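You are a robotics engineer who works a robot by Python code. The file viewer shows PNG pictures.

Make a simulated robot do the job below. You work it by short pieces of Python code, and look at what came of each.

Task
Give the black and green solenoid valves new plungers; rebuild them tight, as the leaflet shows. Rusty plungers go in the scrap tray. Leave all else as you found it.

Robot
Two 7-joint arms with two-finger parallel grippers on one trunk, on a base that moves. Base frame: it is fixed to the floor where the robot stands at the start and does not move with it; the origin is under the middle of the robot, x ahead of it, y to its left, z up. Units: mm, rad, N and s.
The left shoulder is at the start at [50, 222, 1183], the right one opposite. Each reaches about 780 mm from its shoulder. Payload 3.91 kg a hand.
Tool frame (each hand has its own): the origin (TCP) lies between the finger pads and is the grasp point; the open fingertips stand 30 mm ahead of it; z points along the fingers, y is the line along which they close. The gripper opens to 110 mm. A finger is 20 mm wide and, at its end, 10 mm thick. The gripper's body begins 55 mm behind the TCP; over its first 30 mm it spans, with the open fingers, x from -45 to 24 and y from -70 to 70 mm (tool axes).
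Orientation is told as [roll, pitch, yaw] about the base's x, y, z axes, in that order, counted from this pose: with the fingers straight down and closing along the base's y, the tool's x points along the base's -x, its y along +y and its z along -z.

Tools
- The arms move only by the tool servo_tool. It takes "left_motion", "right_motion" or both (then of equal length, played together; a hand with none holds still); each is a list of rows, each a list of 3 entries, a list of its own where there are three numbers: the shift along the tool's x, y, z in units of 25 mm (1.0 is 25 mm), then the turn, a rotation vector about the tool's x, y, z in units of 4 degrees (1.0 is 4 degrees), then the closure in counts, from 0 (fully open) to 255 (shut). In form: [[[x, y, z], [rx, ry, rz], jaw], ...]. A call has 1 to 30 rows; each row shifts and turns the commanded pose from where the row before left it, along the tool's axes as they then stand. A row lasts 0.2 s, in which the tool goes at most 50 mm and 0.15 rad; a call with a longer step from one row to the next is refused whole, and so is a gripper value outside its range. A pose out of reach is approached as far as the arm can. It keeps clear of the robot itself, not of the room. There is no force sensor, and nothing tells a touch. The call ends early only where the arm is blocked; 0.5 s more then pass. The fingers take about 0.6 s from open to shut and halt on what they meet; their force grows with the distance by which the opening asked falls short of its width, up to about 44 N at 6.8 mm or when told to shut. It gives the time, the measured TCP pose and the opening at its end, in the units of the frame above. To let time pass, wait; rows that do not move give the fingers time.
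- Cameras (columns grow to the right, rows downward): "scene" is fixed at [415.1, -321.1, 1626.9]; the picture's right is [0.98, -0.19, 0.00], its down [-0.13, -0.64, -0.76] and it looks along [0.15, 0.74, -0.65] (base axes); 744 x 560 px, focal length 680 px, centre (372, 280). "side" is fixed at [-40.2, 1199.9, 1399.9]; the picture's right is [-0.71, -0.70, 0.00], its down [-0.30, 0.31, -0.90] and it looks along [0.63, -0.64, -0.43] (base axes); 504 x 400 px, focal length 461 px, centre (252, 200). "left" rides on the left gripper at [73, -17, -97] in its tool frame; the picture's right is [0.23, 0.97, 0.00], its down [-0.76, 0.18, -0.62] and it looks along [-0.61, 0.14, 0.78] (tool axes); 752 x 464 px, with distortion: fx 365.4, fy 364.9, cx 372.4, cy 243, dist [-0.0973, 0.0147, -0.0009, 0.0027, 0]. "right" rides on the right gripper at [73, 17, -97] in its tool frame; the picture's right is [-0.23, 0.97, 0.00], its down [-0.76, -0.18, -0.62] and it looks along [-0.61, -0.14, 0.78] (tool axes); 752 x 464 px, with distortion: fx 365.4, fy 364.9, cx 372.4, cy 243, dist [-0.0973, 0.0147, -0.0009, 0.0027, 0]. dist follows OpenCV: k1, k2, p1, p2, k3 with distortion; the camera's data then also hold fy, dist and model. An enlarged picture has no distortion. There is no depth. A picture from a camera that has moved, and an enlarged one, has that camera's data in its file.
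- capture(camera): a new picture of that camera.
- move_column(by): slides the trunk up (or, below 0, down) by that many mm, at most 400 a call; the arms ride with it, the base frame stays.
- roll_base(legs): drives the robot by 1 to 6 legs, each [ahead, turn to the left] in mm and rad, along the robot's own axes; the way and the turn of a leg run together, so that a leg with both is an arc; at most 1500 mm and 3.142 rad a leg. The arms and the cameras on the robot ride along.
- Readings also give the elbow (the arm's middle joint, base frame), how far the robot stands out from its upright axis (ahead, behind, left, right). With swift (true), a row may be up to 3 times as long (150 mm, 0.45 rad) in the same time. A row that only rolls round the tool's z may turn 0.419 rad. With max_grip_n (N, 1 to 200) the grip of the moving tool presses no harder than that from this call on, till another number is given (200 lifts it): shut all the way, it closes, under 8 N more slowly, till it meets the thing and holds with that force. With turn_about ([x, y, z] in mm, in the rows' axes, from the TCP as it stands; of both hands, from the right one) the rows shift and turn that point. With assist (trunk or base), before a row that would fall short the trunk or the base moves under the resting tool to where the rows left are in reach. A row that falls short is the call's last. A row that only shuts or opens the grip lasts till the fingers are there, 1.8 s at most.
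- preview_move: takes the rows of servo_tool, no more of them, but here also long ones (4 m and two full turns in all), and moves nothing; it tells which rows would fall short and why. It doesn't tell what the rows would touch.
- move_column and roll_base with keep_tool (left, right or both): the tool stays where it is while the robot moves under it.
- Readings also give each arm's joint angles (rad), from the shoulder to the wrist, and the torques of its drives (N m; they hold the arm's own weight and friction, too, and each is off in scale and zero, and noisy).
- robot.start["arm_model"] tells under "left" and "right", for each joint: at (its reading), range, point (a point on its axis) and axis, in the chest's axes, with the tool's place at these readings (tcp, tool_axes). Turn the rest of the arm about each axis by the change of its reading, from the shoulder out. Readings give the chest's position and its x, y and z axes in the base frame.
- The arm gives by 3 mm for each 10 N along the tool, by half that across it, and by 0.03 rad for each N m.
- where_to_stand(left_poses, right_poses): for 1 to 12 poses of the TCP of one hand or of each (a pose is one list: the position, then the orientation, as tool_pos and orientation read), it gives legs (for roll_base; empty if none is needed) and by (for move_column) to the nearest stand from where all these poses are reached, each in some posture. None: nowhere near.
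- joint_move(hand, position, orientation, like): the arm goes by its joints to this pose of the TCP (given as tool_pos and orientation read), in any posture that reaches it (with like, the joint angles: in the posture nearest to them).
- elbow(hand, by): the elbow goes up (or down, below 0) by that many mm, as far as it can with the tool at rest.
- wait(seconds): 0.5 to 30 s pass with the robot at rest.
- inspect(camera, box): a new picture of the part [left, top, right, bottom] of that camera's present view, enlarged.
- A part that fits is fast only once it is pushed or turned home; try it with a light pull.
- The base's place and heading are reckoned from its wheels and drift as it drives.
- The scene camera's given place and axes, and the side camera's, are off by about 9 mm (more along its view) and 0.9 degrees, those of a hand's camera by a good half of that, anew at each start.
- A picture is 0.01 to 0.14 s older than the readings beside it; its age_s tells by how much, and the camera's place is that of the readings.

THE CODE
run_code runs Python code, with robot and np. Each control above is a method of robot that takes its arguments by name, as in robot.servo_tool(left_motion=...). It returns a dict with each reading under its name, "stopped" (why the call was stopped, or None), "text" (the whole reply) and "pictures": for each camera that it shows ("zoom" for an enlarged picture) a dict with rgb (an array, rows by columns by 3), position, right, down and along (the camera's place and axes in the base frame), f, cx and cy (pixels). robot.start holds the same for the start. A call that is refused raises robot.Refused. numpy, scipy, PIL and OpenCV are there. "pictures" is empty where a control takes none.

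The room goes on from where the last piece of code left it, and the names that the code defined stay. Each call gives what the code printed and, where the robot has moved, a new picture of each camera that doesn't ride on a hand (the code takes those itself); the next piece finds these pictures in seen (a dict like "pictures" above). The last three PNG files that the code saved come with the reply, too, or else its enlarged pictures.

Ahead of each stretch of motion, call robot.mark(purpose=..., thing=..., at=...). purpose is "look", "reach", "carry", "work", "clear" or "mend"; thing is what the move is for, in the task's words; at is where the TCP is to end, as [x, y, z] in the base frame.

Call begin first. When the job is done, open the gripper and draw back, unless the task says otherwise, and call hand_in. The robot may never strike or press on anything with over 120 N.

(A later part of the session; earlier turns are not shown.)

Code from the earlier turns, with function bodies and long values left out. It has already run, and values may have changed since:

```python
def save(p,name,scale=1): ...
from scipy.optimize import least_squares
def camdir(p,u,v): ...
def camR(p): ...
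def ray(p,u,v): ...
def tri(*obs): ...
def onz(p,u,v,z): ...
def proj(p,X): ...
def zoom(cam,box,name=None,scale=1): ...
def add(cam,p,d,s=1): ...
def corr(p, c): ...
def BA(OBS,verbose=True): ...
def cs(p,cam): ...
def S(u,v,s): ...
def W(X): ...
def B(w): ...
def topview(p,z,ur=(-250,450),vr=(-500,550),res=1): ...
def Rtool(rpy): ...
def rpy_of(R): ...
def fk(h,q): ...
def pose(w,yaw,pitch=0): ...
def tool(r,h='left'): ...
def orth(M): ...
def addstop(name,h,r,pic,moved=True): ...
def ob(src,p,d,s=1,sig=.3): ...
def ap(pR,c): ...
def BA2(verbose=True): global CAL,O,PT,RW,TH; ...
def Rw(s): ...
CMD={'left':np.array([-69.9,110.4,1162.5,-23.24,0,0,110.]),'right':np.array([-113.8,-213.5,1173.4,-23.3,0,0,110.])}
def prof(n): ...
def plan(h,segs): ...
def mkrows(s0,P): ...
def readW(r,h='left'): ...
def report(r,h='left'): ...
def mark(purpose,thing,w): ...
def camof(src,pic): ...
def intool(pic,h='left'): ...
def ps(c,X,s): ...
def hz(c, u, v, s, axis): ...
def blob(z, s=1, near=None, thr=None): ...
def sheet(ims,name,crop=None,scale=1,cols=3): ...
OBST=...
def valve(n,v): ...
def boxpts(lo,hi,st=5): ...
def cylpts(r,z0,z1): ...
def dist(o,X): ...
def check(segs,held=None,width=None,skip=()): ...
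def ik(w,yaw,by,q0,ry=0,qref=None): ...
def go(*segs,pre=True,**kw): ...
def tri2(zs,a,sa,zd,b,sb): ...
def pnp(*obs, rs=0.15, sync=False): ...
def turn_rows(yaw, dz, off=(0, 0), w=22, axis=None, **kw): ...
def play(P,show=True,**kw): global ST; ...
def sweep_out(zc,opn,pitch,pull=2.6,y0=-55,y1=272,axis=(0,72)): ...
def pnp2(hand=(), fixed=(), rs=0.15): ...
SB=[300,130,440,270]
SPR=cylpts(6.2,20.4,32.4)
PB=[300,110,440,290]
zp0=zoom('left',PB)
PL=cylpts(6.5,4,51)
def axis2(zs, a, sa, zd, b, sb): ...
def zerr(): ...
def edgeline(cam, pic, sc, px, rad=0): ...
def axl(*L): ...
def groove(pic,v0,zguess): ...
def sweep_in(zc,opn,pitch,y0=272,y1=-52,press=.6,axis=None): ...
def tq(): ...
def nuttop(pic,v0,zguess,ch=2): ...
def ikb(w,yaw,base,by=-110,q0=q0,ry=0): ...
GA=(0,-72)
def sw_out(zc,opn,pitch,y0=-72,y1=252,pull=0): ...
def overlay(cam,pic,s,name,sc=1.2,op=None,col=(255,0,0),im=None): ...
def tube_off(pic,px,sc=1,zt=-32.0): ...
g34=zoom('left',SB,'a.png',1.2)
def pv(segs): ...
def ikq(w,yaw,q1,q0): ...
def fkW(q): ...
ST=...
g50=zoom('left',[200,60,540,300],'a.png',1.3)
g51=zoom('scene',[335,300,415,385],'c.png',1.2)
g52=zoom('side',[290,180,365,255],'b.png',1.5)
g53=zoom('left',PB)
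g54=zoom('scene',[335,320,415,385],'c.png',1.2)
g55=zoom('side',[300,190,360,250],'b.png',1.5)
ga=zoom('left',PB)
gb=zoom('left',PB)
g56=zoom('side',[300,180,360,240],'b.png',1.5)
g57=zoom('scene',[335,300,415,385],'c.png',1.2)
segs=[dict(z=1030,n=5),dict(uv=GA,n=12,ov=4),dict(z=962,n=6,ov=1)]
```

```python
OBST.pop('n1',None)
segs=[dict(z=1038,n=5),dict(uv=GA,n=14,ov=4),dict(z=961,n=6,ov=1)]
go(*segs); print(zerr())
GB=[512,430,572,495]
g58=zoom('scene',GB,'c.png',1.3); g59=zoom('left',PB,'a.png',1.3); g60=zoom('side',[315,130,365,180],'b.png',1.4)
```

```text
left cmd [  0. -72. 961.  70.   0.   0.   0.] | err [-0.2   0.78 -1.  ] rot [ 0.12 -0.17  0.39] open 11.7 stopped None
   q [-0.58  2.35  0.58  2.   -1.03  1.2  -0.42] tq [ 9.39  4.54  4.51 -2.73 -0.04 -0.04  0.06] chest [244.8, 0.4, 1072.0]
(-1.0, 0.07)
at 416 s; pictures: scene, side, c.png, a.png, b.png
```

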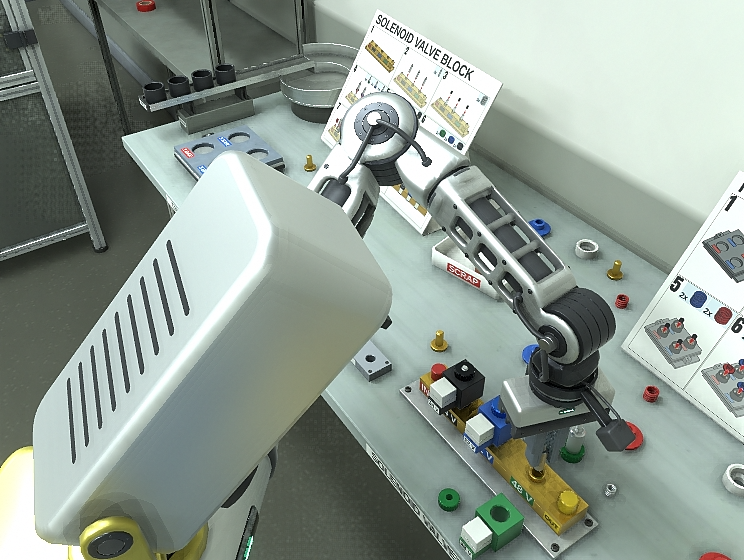

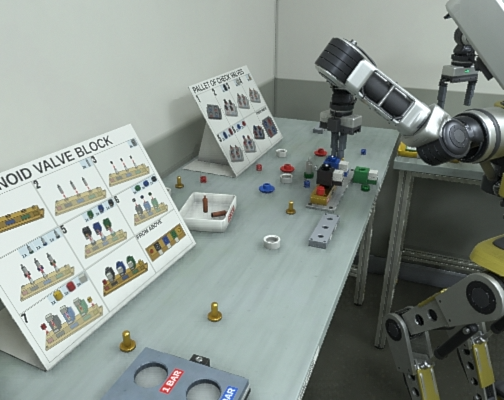

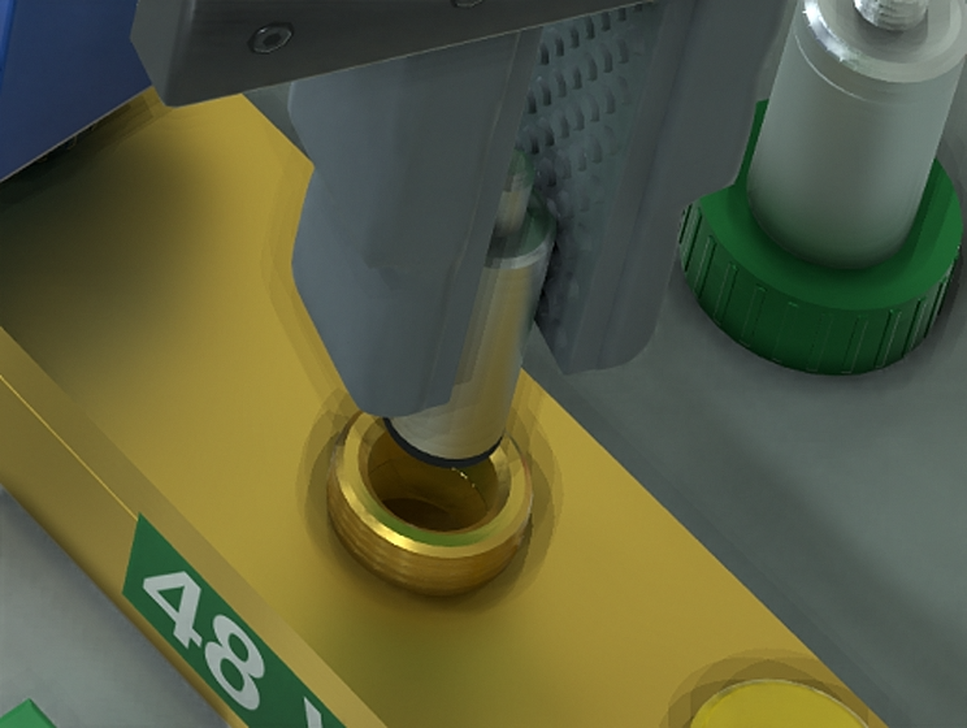

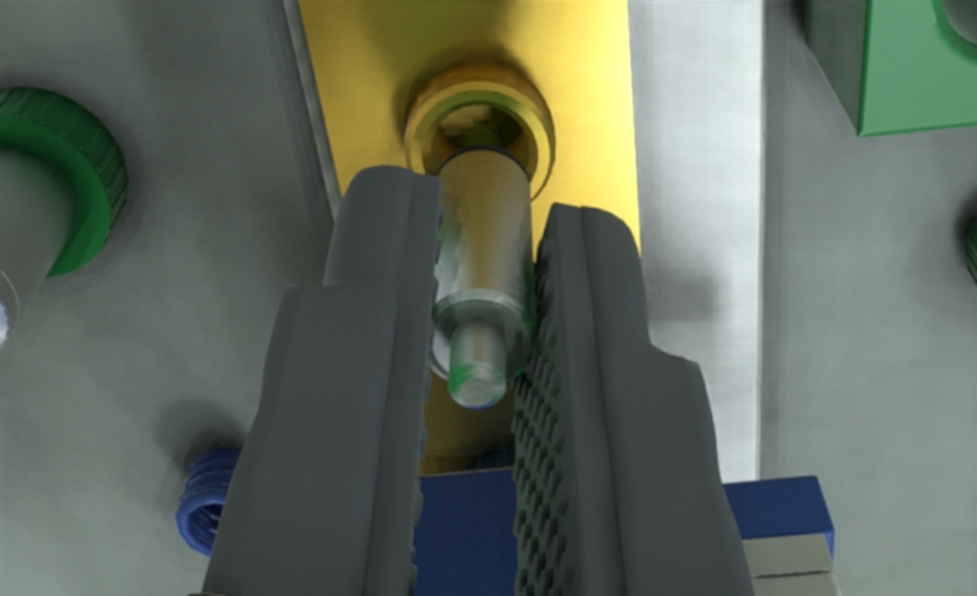

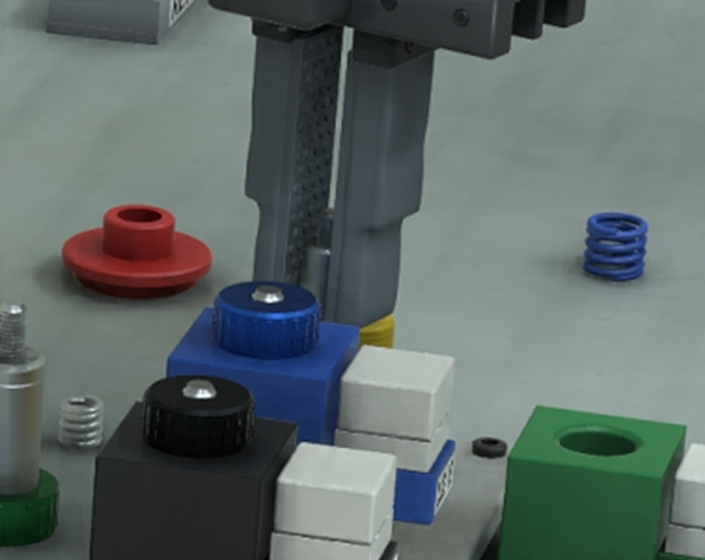

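```python
def handcam(pic,s):
    he,Rh=CAL['HE']['left']; R=Rw(np.r_[s,0] if len(s)==6 else s); q={k:v for k,v in pic.items() if k!='rgb'}
    q['position']=s[:3]+R@he; q['right'],q['down'],q['along']=(R@Rh).T; return q
def circfit(obs,x0,r=None,z=None):
    # obs: (camera,scale,[px]) on one level circle
    def un(x): return x[0],x[1],(x[2] if z is None else z),(x[3] if r is None else r)
    def f(x):
        a,b,zz,rr=un(x); return np.r_[[np.linalg.norm(onz(c,*S(*p,sc),zz)[:2]-[a,b])-rr for c,sc,pp in obs for p in pp],.01*(x-x0)]
    x0=np.array(x0,float); o=least_squares(f,x0); print(np.round(un(o.x),2),'res',np.round(o.fun[:-4],2)); return np.array(un(o.x))
s=pnp2(hand=[(g59,1.3,{(0,-72,902):(480,143)})],fixed=[('scene',g58,1.3,{(1,-1):(563,374),(1,1):(448,406)}),('side',g60,1.4,{(-1,1):(337,320)})])
cs=camof('scene',g58); ch=handcam(g59,s)
circfit([(cs,1.3,[(362,470),(375,502),(420,530),(470,526),(495,495)])],[0,-72,901,7.2],z=900.8)
circfit([(cs,1.3,[(340,470),(356,515),(400,548),(450,556),(500,540),(527,500)])],[0,-72,902,10],z=902)
circfit([(ch,1.3,[(410,135),(430,98),(480,82),(530,102),(549,145),(540,185)])],[0,-72,902,10],z=902)
F=circfit([(cs,1.3,[(385,425),(410,454),(455,467),(490,458),(502,443)])],[0,-72,911,6.5],r=6.4,z=s[2]-50)
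F=circfit([(ch,1.3,[(445,164),(480,148),(515,157),(528,175)])],[0,-72,911,6.5],r=6.4,z=s[2]-50)
F=circfit([(cs,1.3,[(385,425),(410,454),(455,467),(490,458),(502,443)]),(ch,1.3,[(445,164),(480,148),(515,157),(528,175)])],[0,-72,911,6.5],r=6.4)
```

```text
true [ -1.31 -71.6  962.27  70.48  -0.2   -0.36] off [-1.31  0.4   1.27  0.48 -0.2  -0.36] res [1.12 0.34 0.74 2.43]
[  0.19 -71.71 900.8    7.18] res [-0.03  0.04 -0.01 -0.01  0.01]
[ -0.36 -72.51 902.    10.04] res [-0.19  0.19  0.16 -0.16 -0.16  0.16]
[ -0.47 -71.83 902.    10.03] res [-0.13  0.15 -0.03  0.04 -0.16  0.13]
[ -0.14 -71.95 912.27   6.4 ] res [ 0.17  0.   -0.17  0.11  0.12]
[ -1.16 -70.67 912.27   6.4 ] res [ 0.08 -0.12  0.1  -0.01]
[ -1.26 -72.26 914.28   6.4 ] res [ 0.04  0.19  0.27  0.58  0.52 -0.45 -0.79 -0.33 -0.17]
at 416 s; pictures: none, as the robot has not moved
```

```python
s=pnp2(hand=[(g59,1.3,{(0,-72,902):(480,143)})],fixed=[('scene',g58,1.3,{(1,-1):(563,374),(1,1):(448,406)})])
ch=handcam(g59,s)
circfit([(ch,1.3,[(410,135),(430,98),(480,82),(530,102),(549,145),(540,185)])],[0,-72,902,10],z=902)
F=circfit([(cs,1.3,[(385,425),(410,454),(455,467),(490,458),(502,443)])],[0,-72,911,6.5],r=6.4,z=s[2]-50)
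F=circfit([(ch,1.3,[(445,164),(480,148),(515,157),(528,175)])],[0,-72,911,6.5],r=6.4,z=s[2]-50)
# the foot in the tool frame, from the rack pictures and now
ct=intool(g59); o,d=ray(ct,*S(477,387,1.3)); print('pin in tool',o+d*(3-o[2])/d[2])
Pf=[onz(ct,*S(*p,1.3),50) for p in [(445,164),(480,148),(515,157),(528,175)]]; circfit([(ct,1.3,[(445,164),(480,148),(515,157),(528,175)])],[0,0,50,6.4],r=6.4,z=50)
# silhouettes in the rack pictures
print(axis2(g57,[(385,325),(446,312)],1.2,g56,[(363,230),(417,232)],1.5), readW(ST)[0])
g61=zoom('scene',[525,452,556,487],'c.png',1.3); g62=zoom('left',[340,115,400,175],'a.png',1.3)
```

```text
true [ -0.46 -71.11 961.23  70.42  -0.09  -0.33] off [-0.46  0.89  0.23  0.42 -0.09 -0.33] res [0.86 0.39 0.84]
[  0.18 -71.8  902.     9.97] res [-0.13  0.15 -0.03  0.04 -0.16  0.13]
[  0.49 -71.53 911.23   6.4 ] res [ 0.18  0.   -0.18  0.11  0.13]
[ -0.41 -70.17 911.23   6.4 ] res [ 0.08 -0.12  0.1  -0.01]
pin in tool [ 0.81 -0.15  3.  ]
[-0.62  0.35 50.    6.4 ] res [ 0.08 -0.13  0.1  -0.01]
[-49.95 216.47] [ -0.2  -71.22 960.  ]
at 416 s; pictures: c.png, a.png
```

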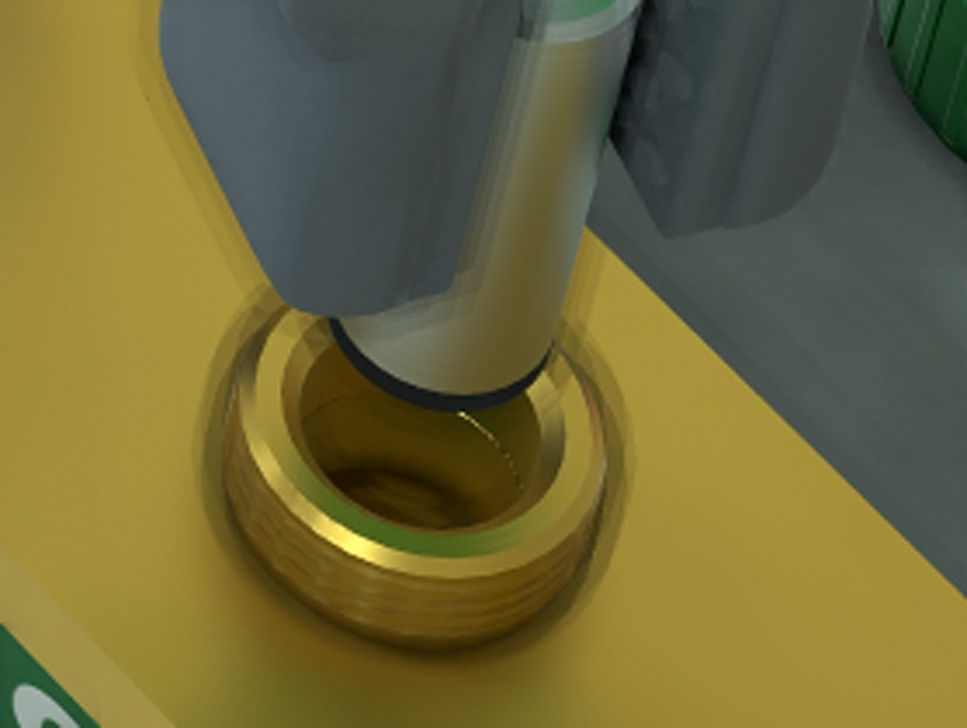

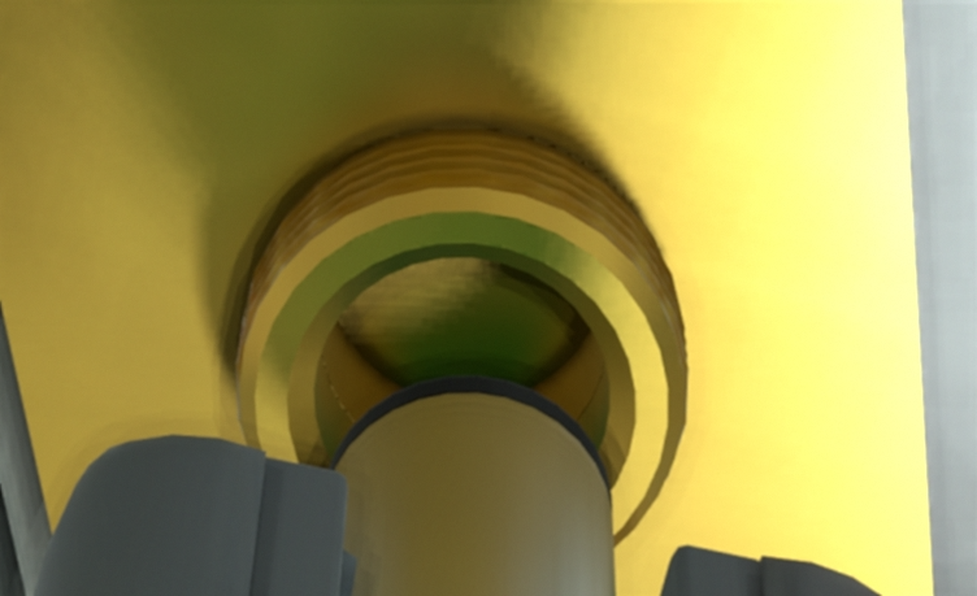

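```python
cs=camof('scene',g61); ch=handcam(g62,s)
b1=circfit([(cs,1.3,[(282,395),(300,465),(360,512),(440,533),(510,520),(555,475),(565,430)])],[0,-72,902,8],z=902)
b2=circfit([(ch,1.3,[(289,410),(310,325),(380,260),(460,243),(540,260),(610,320),(636,410),(622,480)])],[0,-72,902,8],z=902)
for zf in (910.5,911.5,912.5):
    f1=circfit([(cs,1.3,[(330,322),(345,358),(390,397),(455,412),(510,400),(548,368)])],[0,-72,911,6.5],z=zf)
    f2=circfit([(ch,1.3,[(335,455),(370,408),(420,382),(470,375),(530,386),(580,424),(608,478)])],[0,-72,911,6.5],z=zf)
    print(zf,'-->',(f1-b1)[:2],(f2-b2)[:2])
```

```text
[  0.48 -71.88 902.     8.2 ] res [-0.18  0.26 -0.01 -0.11 -0.02 -0.01  0.07]
[  0.07 -70.91 902.     8.26] res [-0.05 -0.    0.06 -0.01  0.01 -0.03 -0.09  0.1 ]
[  0.92 -71.14 910.5    6.55] res [-0.11  0.07  0.13 -0.08 -0.12  0.1 ]
[ -0.21 -70.12 910.5    6.52] res [ 0.    0.02 -0.03 -0.04  0.06 -0.   -0.02]
910.5 --> [0.44 0.74] [-0.28  0.79]
[  0.32 -71.55 911.5    6.54] res [-0.11  0.07  0.13 -0.08 -0.12  0.1 ]
[ -0.29 -70.62 911.5    6.48] res [ 0.    0.02 -0.03 -0.04  0.06 -0.   -0.02]
911.5 --> [-0.16  0.33] [-0.36  0.29]
[ -0.29 -71.96 912.5    6.53] res [-0.11  0.07  0.13 -0.08 -0.12  0.1 ]
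[ -0.36 -71.12 912.5    6.43] res [ 0.    0.02 -0.03 -0.04  0.06 -0.   -0.02]
912.5 --> [-0.77 -0.07] [-0.43 -0.21]
at 416 s; pictures: none, as the robot has not moved
```

```python
CMD['left'][:3]=[-.35,-71.8,961.5]
go(dict(uv=GA,n=1),dict(z=947.5,n=4)); print(zerr())
g63=zoom('scene',GB,'c.png',1.2); g64=zoom('left',PB); sheet([g59,g64],'a.png',cols=2)
```

```text
left cmd [  0.  -72.  947.5  70.    0.    0.    0. ] | err [ 1.06 -0.08 -2.5 ] rot [ 0.01 -0.13  0.22] open 11.7 stopped None
   q [-0.6   2.35  0.57  2.01 -1.06  1.17 -0.41] tq [ 9.51  3.76  4.19 -2.82 -0.14  0.04 -0.01] chest [244.7, 0.3, 1072.0]
(-2.5, 0.5)
at 417 s; pictures: scene, side, c.png, a.png
```

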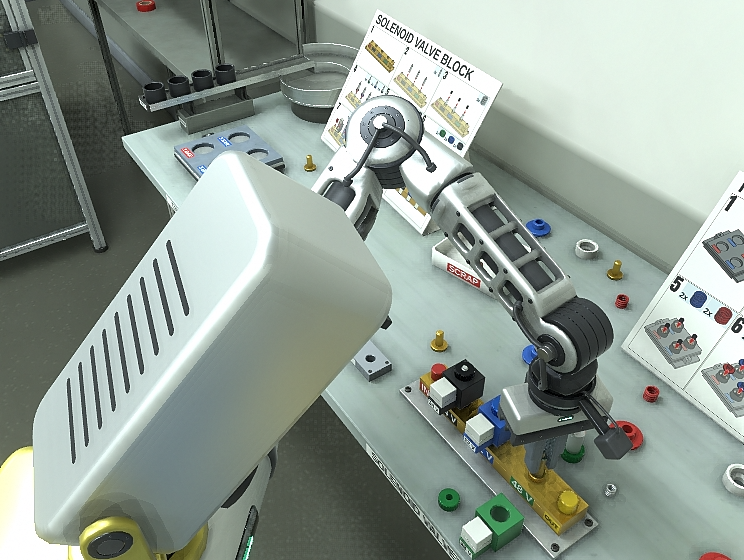

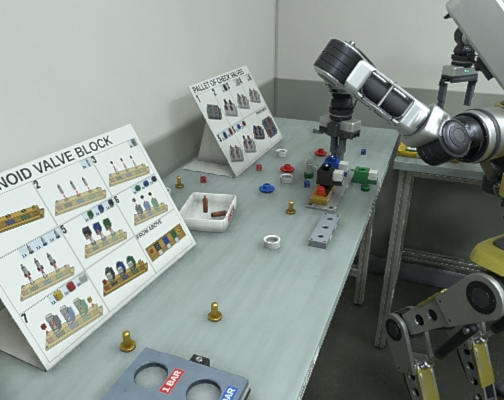

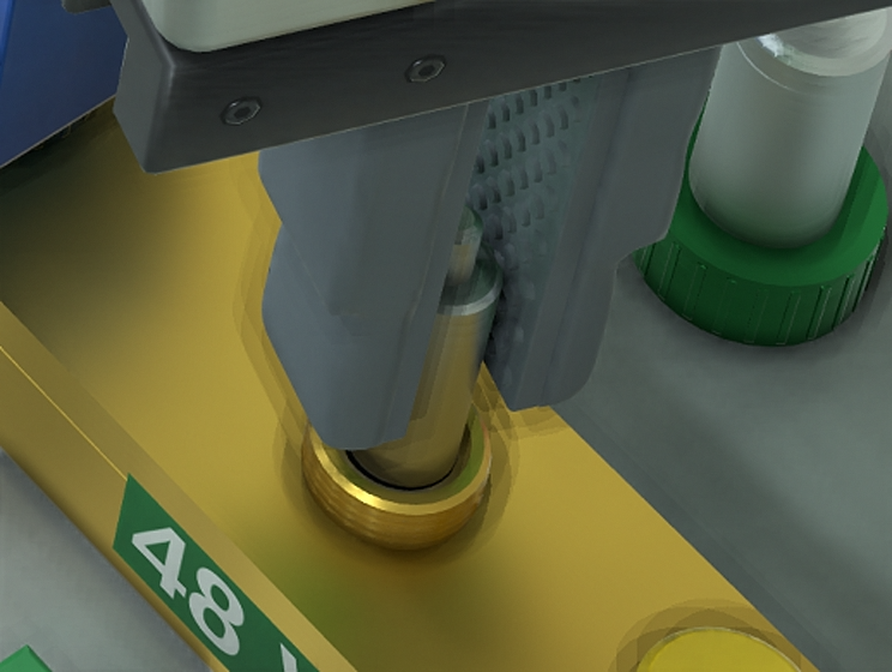

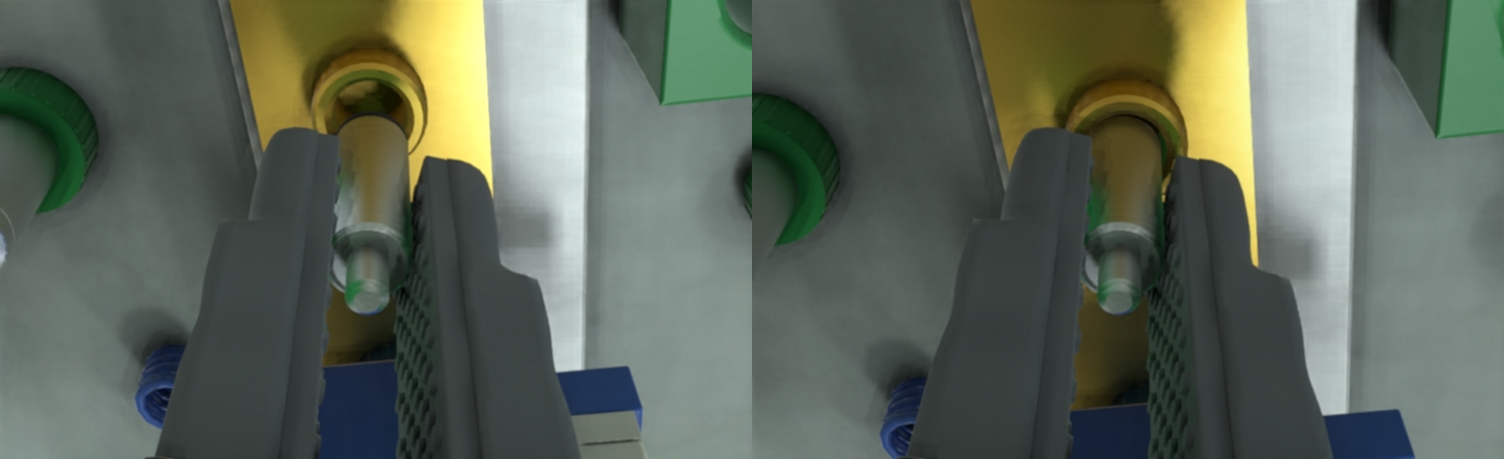

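```python
CMD['left'][0]+=.4
go(dict(uv=GA,z=935.5,n=4)); print(zerr()); ga=zoom('left',PB)
mark('clear','new plunger',(0,-72,975))
go(dict(op=30,n=1),show=False); gb=zoom('left',PB); sheet([ga,gb],'a.png',cols=2)
g65=zoom('scene',GB,'c.png',1.2)
```

```text
left cmd [  0.  -72.  935.5  70.    0.    0.    0. ] | err [ 0.72 -0.37 -1.  ] rot [ 0.08 -0.27  0.33] open 11.7 stopped None
   q [-0.62  2.35  0.56  2.02 -1.08  1.13 -0.4 ] tq [ 7.97  3.54  4.06 -2.63  0.07 -0.12 -0.01] chest [244.7, 0.5, 1072.1]
(-1.0, 0.75)
at 419 s; pictures: scene, side, a.png, c.png
```

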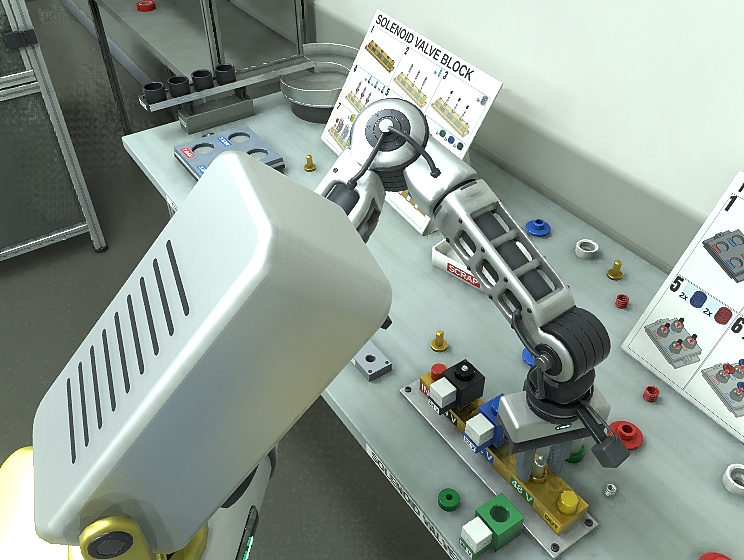

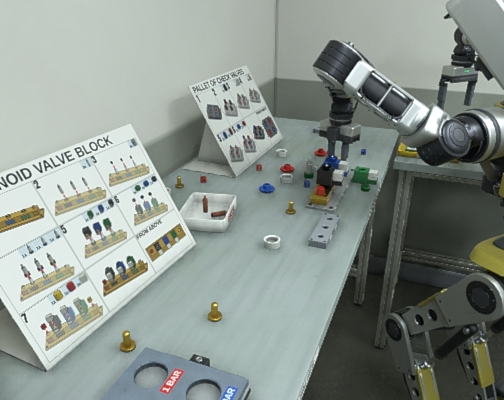

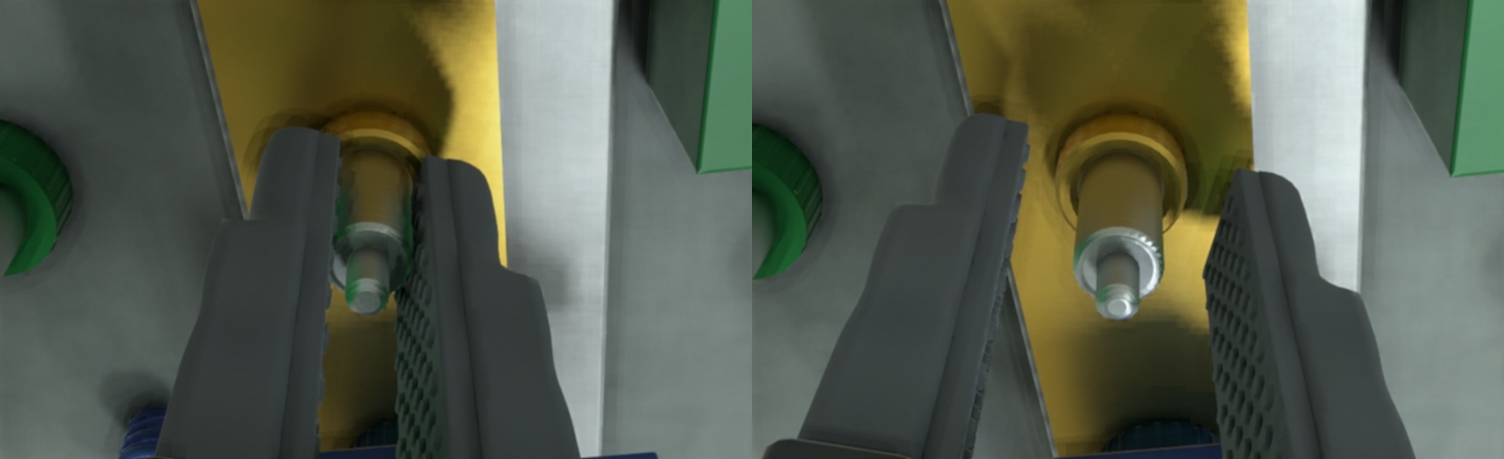

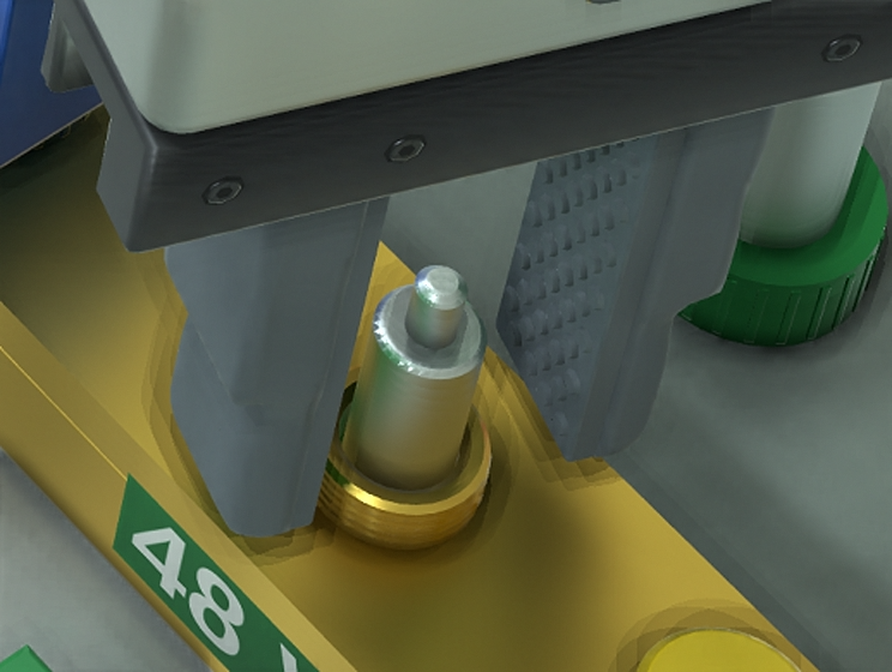

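```python
print(onz(camof('scene',g65),*S(441,283,1.2),933))
SP=(77.7,-127.7); OBST['pspr']=('c',SP,6.3,873); OBST['gpl']=('c',GA,6.5,933)
segs=[dict(z=982,n=5),dict(uv=SP,op=36,n=6,ov=1),dict(z=916,n=6,ov=2)]
check(segs); print(plan('left',segs)[:,:3].round(0).tolist())
mark('reach','spring of the green solenoid valve',(*SP,893.6))
go(*segs); print(zerr())
g66=zoom('scene',[520,435,640,515],'c.png',1.5); g67=zoom('side',[295,130,350,185],'b.png',1.4); g68=zoom('left',SB,'a.png',1.2)
```

```text
[  0.   -72.49 933.  ]
rows 14 max step 28.9 0.0 near: {('fing', 'gboss'): 6.5, ('fing', 'gpl'): 8.5}
[[0.0, -72.0, 938.0], [0.0, -72.0, 950.0], [0.0, -72.0, 968.0], [0.0, -72.0, 980.0], [2.0, -74.0, 982.0], [15.0, -83.0, 982.0], [39.0, -100.0, 982.0], [62.0, -117.0, 982.0], [75.0, -126.0, 980.0], [78.0, -128.0, 969.0], [78.0, -128.0, 949.0], [78.0, -128.0, 929.0], [78.0, -128.0, 918.0], [78.0, -128.0, 916.0]]
left cmd [  77.7 -127.7  916.    70.     0.     0.    36. ] | err [ 0.23  0.08 -1.7 ] rot [0.26 0.21 0.28] open 35.4 stopped None
   q [-0.92  2.48  0.68  1.58 -1.03  1.18 -0.61] tq [12.47  2.92  4.61 -2.69 -0.07 -0.04  0.05] chest [244.5, -0.9, 1071.6]
(-1.7, 0.42)
at 422 s; pictures: scene, side, c.png, b.png, a.png
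```

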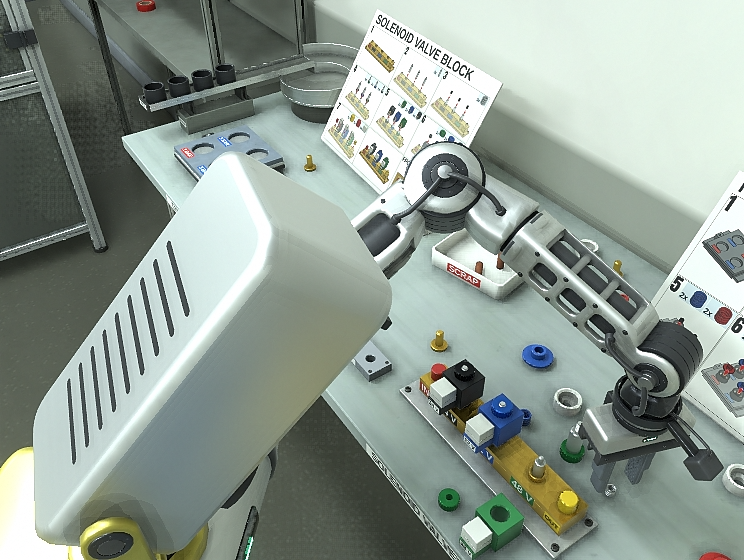

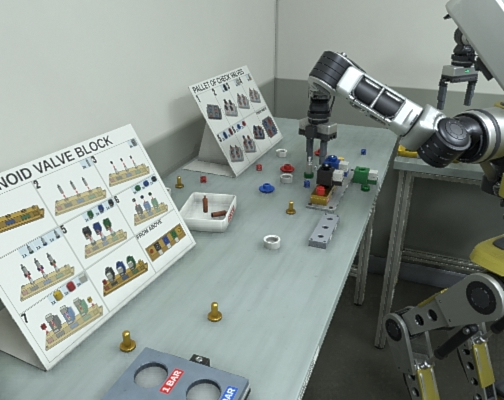

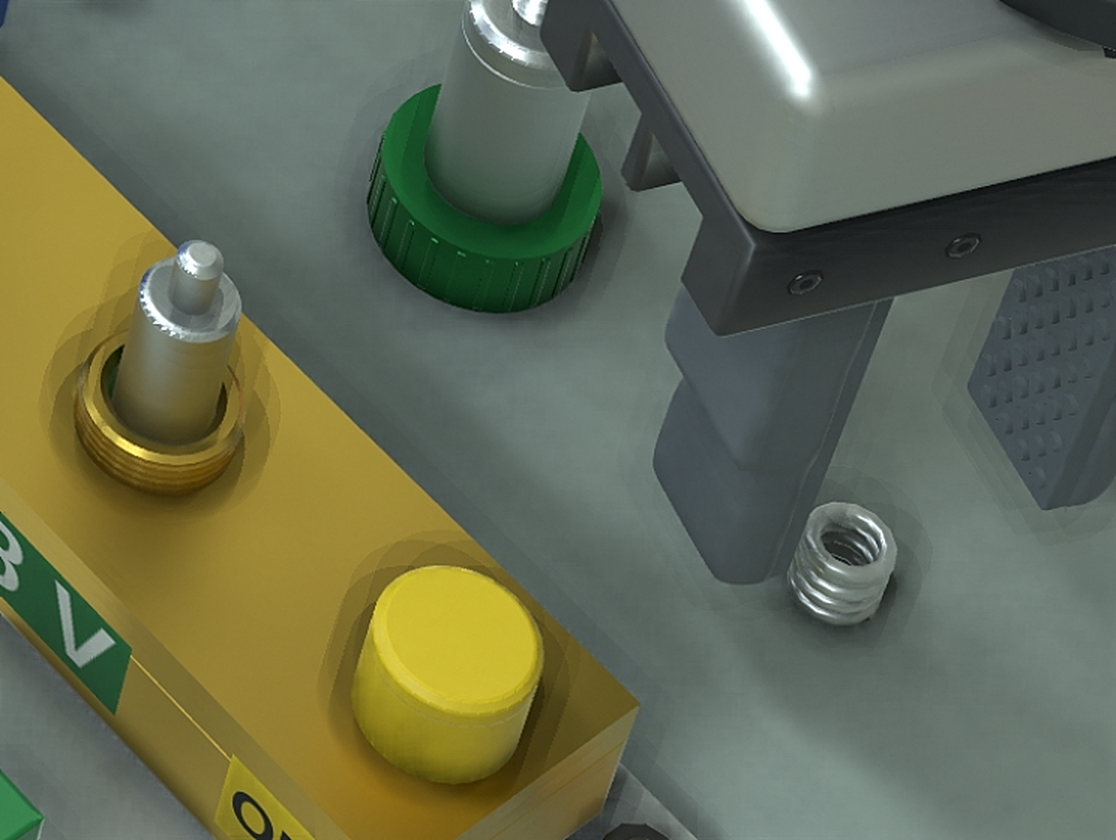

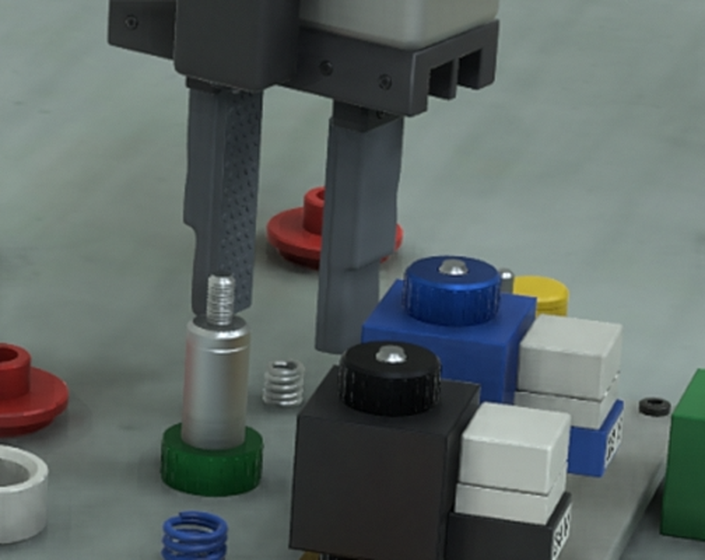

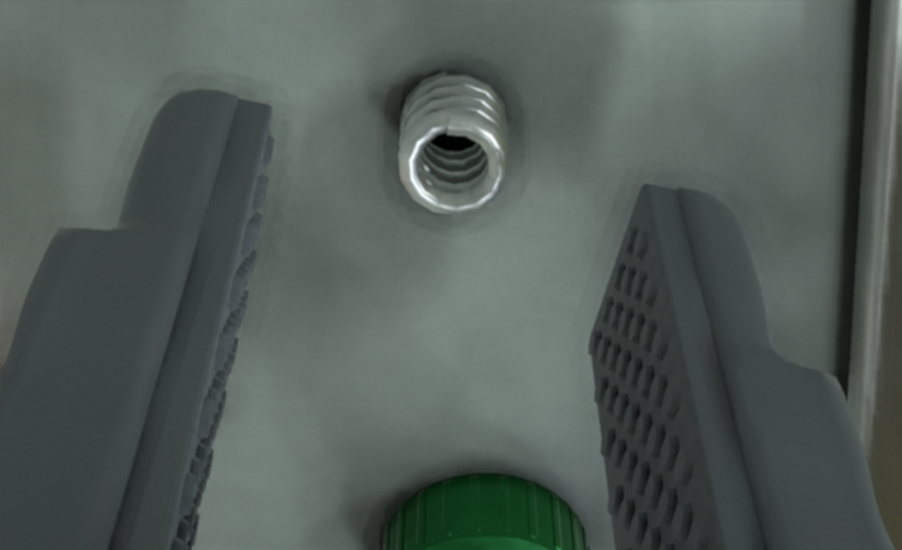

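```python
X=tri2(g66,(851,533),1.5,g67,(284,366),1.4); PIN=tri2(g66,(200,255),1.5,g67,(507,271),1.4)
s=pnp2(hand=[(g68,1.2,{(77.7,-127.7,872.5):(451,168)})],fixed=[('scene',g66,1.5,{(1,-1):(1043,510),(-1,-1):(968,386),(1,1):(782,573)}),('side',g67,1.4,{(-1,1):(316,349),(1,-1):(251,305)})])
```

```text
tri [  77.23 -127.92  873.1 ] [0.52 0.52]
tri [ -0.51 -72.57 933.3 ] [0.4 0.4]
true [  78.49 -128.14  915.82   70.24    0.24   -0.2 ] off [ 0.79 -0.44 -0.18  0.24  0.24 -0.2 ] res [0.35 0.28 0.54 0.54 0.96 0.28]
at 422 s; pictures: none, as the robot has not moved
```

```python
CMD['left'][:3]=[78.5,-128.1,915.8]
go(dict(uv=(77.6,-127.8),z=893.9,op=30,n=4)); print(zerr())
g69=zoom('left',SB); sheet([g34,g69],'a.png',cols=2); g70=zoom('scene',[575,450,640,515],'c.png',1.2)
```

```text
left cmd [  77.6 -127.8  893.9   70.     0.     0.    30. ] | err [-0.32 -0.31 -1.5 ] rot [0.26 0.21 0.28] open 30.2 stopped None
   q [-0.96  2.49  0.67  1.59 -1.05  1.13 -0.6 ] tq [12.6   2.61  4.57 -2.58 -0.08 -0.03  0.05] chest [244.5, -0.9, 1071.6]
(-1.5, 1.12)
at 423 s; pictures: scene, side, a.png, c.png
```

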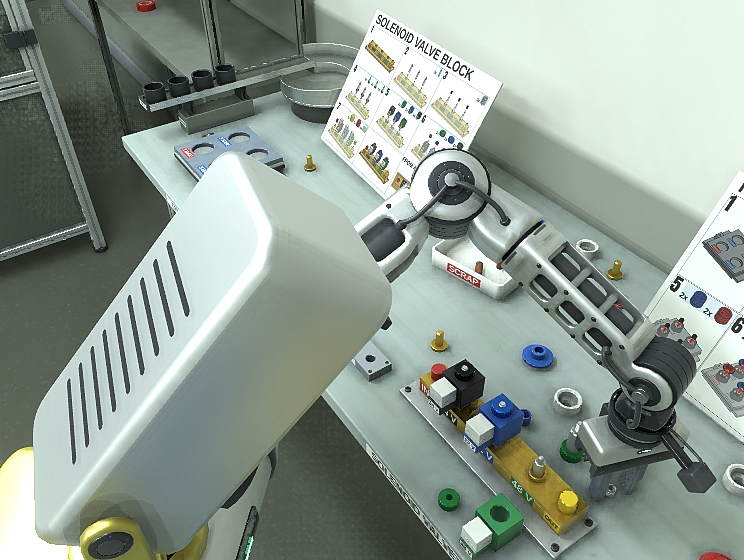

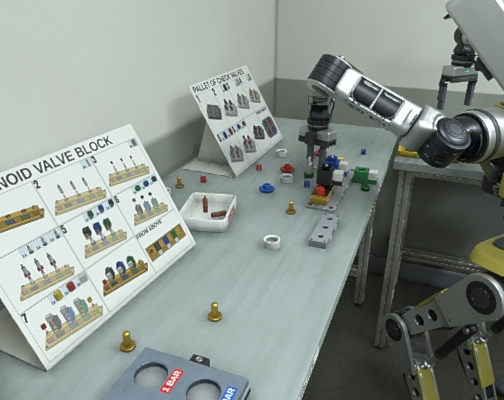

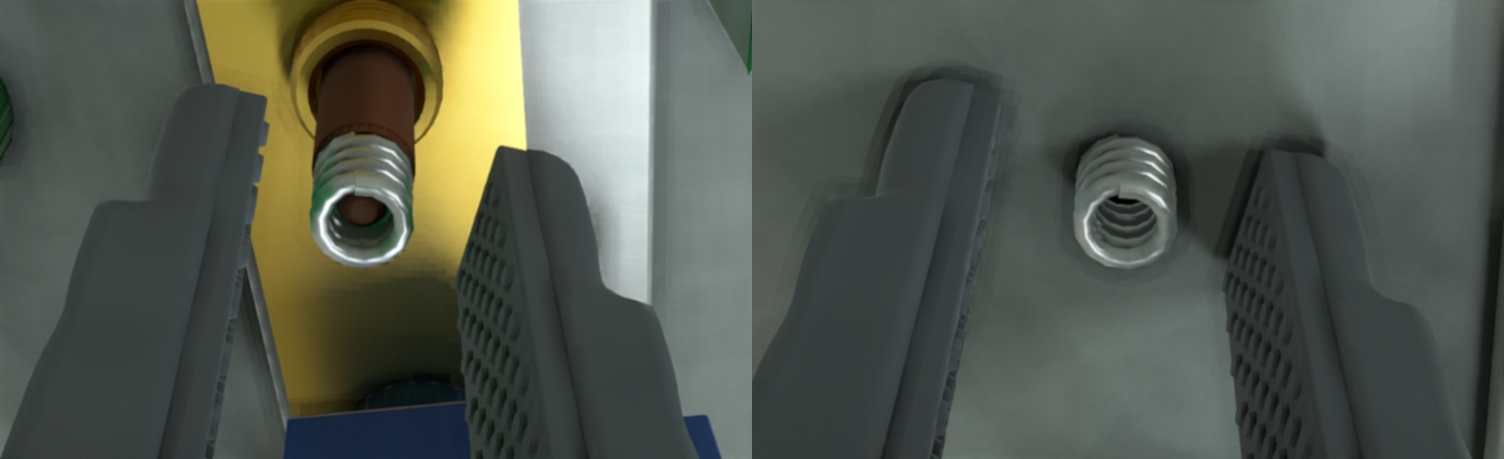

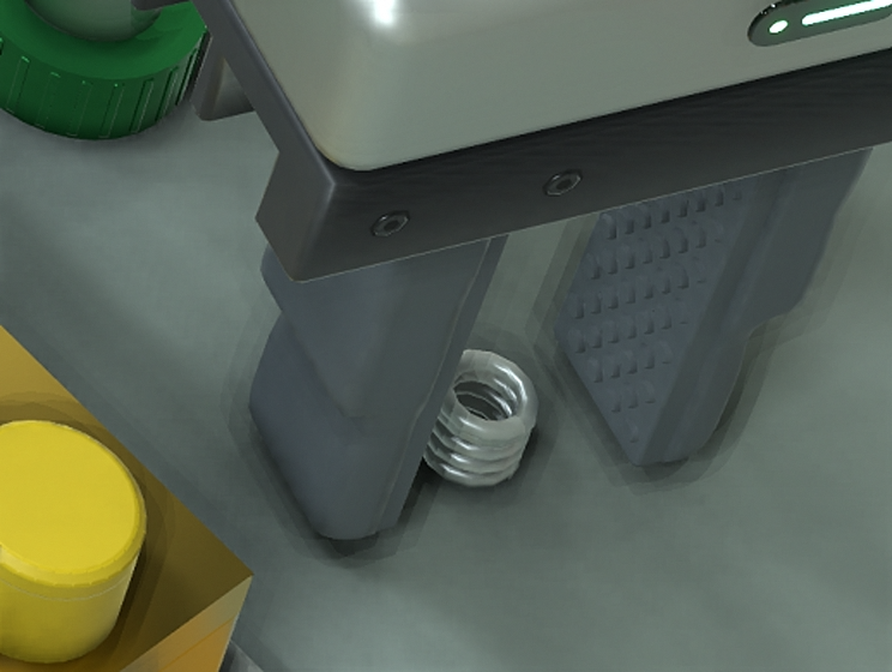

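```python
go(dict(op=0,n=1),max_grip_n=12,show=False); ga=zoom('left',SB); print(ST['left_opening'])
OBST.pop('pspr')
segs=[dict(z=984,n=6),dict(uv=(-.2,-72.4),n=6,ov=2),dict(z=972,n=3,ov=1)]
check(segs,held=SPR,width=12); print(plan('left',segs)[:,:3].round(0).tolist())
mark('carry','spring of the green solenoid valve',(0,-72,957.4))
go(*segs); print(zerr())
gb=zoom('left',SB); sheet([ga,gb],'a.png',cols=2); g71=zoom('scene',[520,425,570,480],'c.png',1.3); g72=zoom('side',[322,135,357,170],'b.png',1.5)
```

```text
11.7
rows 12 max step 28.9 0.0 near: {('fing', 'gpl'): 9.0, ('held', 'gpl'): 6.6}
[[78.0, -128.0, 897.0], [78.0, -128.0, 912.0], [78.0, -128.0, 939.0], [78.0, -128.0, 966.0], [75.0, -126.0, 981.0], [62.0, -117.0, 984.0], [39.0, -100.0, 984.0], [15.0, -83.0, 984.0], [2.0, -74.0, 984.0], [-0.0, -72.0, 982.0], [-0.0, -72.0, 974.0], [-0.0, -72.0, 972.0]]
left cmd [ -0.2 -72.4 972.   70.    0.    0.    0. ] | err [-0.25 -0.67 -0.5 ] rot [0.26 0.21 0.28] open 11.6 stopped None
   q [-0.61  2.31  0.67  1.99 -1.05  1.28 -0.4 ] tq [ 8.64  4.29  4.37 -2.47 -0.12 -0.06  0.03] chest [243.9, 0.0, 1072.0]
(-0.5, 0.33)
at 428 s; pictures: scene, side, a.png, c.png, b.png
```

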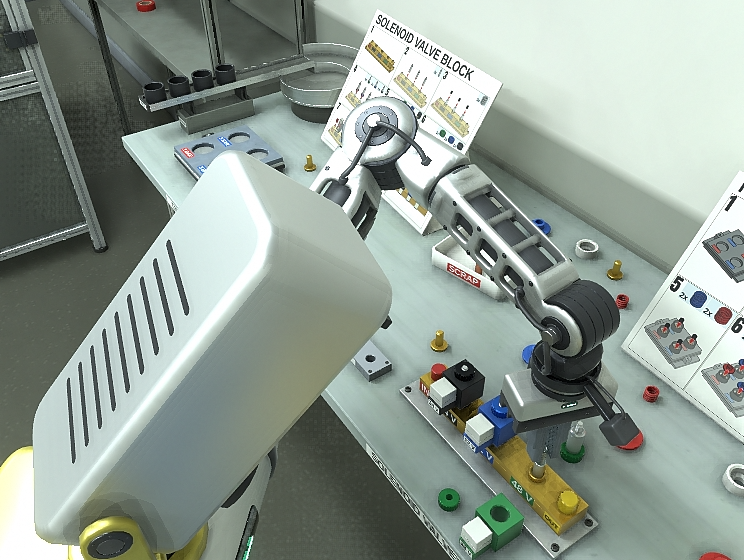

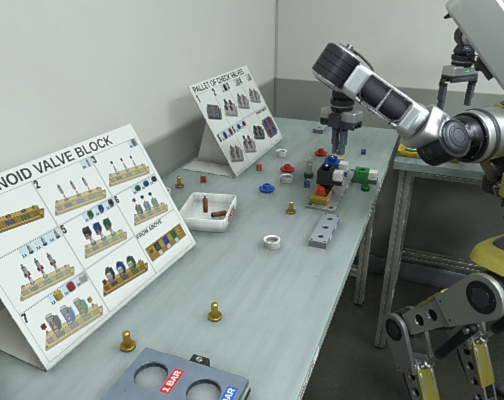

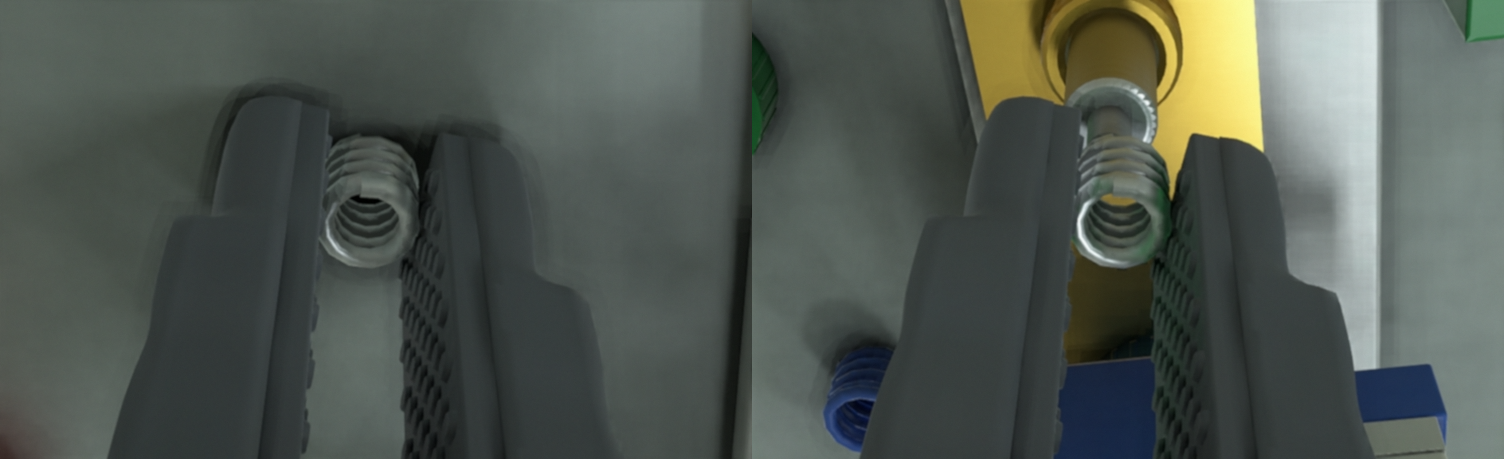

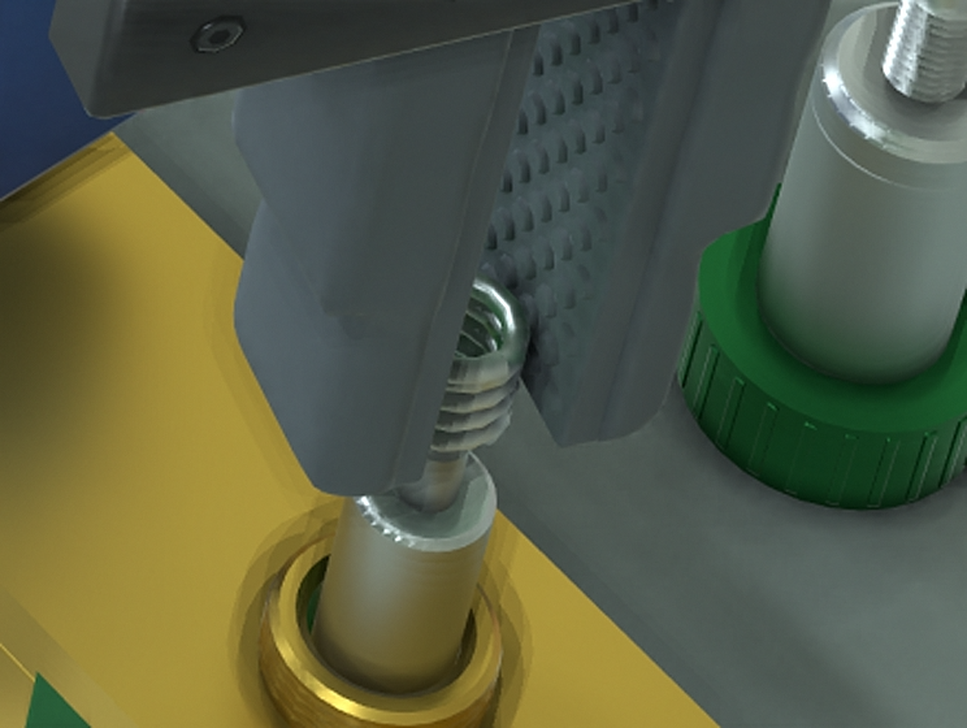

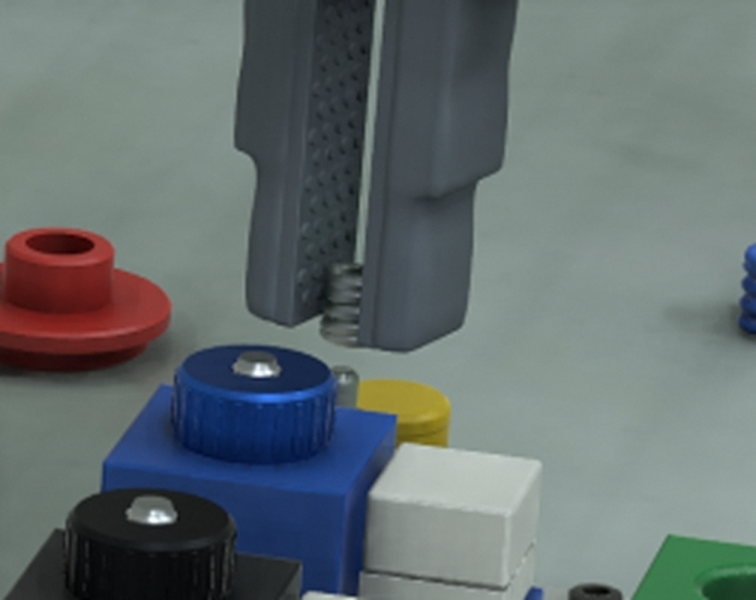

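```python
s=pnp2(fixed=[('scene',g71,1.3,{(1,-1):(562,446),(1,1):(421,481)}),('side',g72,1.5,{(-1,1):(358,345),(-1,-1):(290,326)})])
ct=intool(gb)
sp_=circfit([(ct,1,[(323,225),(335,255),(368,268),(402,252),(415,220),(398,188),(368,181),(338,192)])],[0,0,21,6.1],z=21.3)
zsh=s[2]-925
pl_=circfit([(ct,1,[(314,105),(330,84),(358,77),(388,88),(405,115),(402,135)])],[0,0,zsh,6.5],z=zsh+.5)
print('plunger minus spring, W',Rw(CMD['left'])@np.r_[(pl_-sp_)[:2],0])
cs=camof('scene',g71); p2=circfit([(cs,1.3,[(356,502),(375,535),(420,551),(465,543),(494,512),(492,480)])],[0,-72,924.5,6.5],z=924.3)
print('spring W',s[:3]+Rw(np.r_[s,0])@np.r_[sp_[:2],32])
```

```text
true [ -1.24 -72.65 972.35  70.3    0.28  -0.16] off [-1.04 -0.25  0.35  0.3   0.28 -0.16] res [0.38 0.05 0.64 0.13]
[ 0.72  0.14 21.3   5.64] res [-0.33  0.14  0.35 -0.26 -0.24  0.28  0.13 -0.08]
[ 0.25 -1.58 47.85  6.29] res [-0.06  0.1  -0.02 -0.08  0.07 -0.01]
plunger minus spring, W [ 1.78 -0.15  0.  ]
[ -0.4  -72.8  924.3    6.53] res [-0.28  0.38  0.02 -0.24  0.    0.11]
spring W [ -1.73 -73.14 940.35]
at 428 s; pictures: none, as the robot has not moved
```

```python
CMD['left'][:3]=[-1.5,-72.5,972.3]
go(dict(uv=(0,-72.4),n=2),dict(z=957.5,n=5)); print(zerr())
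gb=zoom('left',SB,'a.png'); g73=zoom('scene',[520,425,570,480],'c.png',1.1); g74=zoom('side',[322,135,357,170],'b.png',1.2)
```

```text
left cmd [  0.  -72.4 957.5  70.    0.    0.    0. ] | err [-0.77  0.12 -0.8 ] rot [0.26 0.21 0.28] open 11.6 stopped None
   q [-0.63  2.31  0.65  2.   -1.08  1.25 -0.4 ] tq [ 8.9   4.15  4.01 -1.94 -0.05 -0.09  0.08] chest [243.8, 0.0, 1072.0]
(-0.8, 0.0)
at 429 s; pictures: scene, side, a.png, c.png, b.png
```

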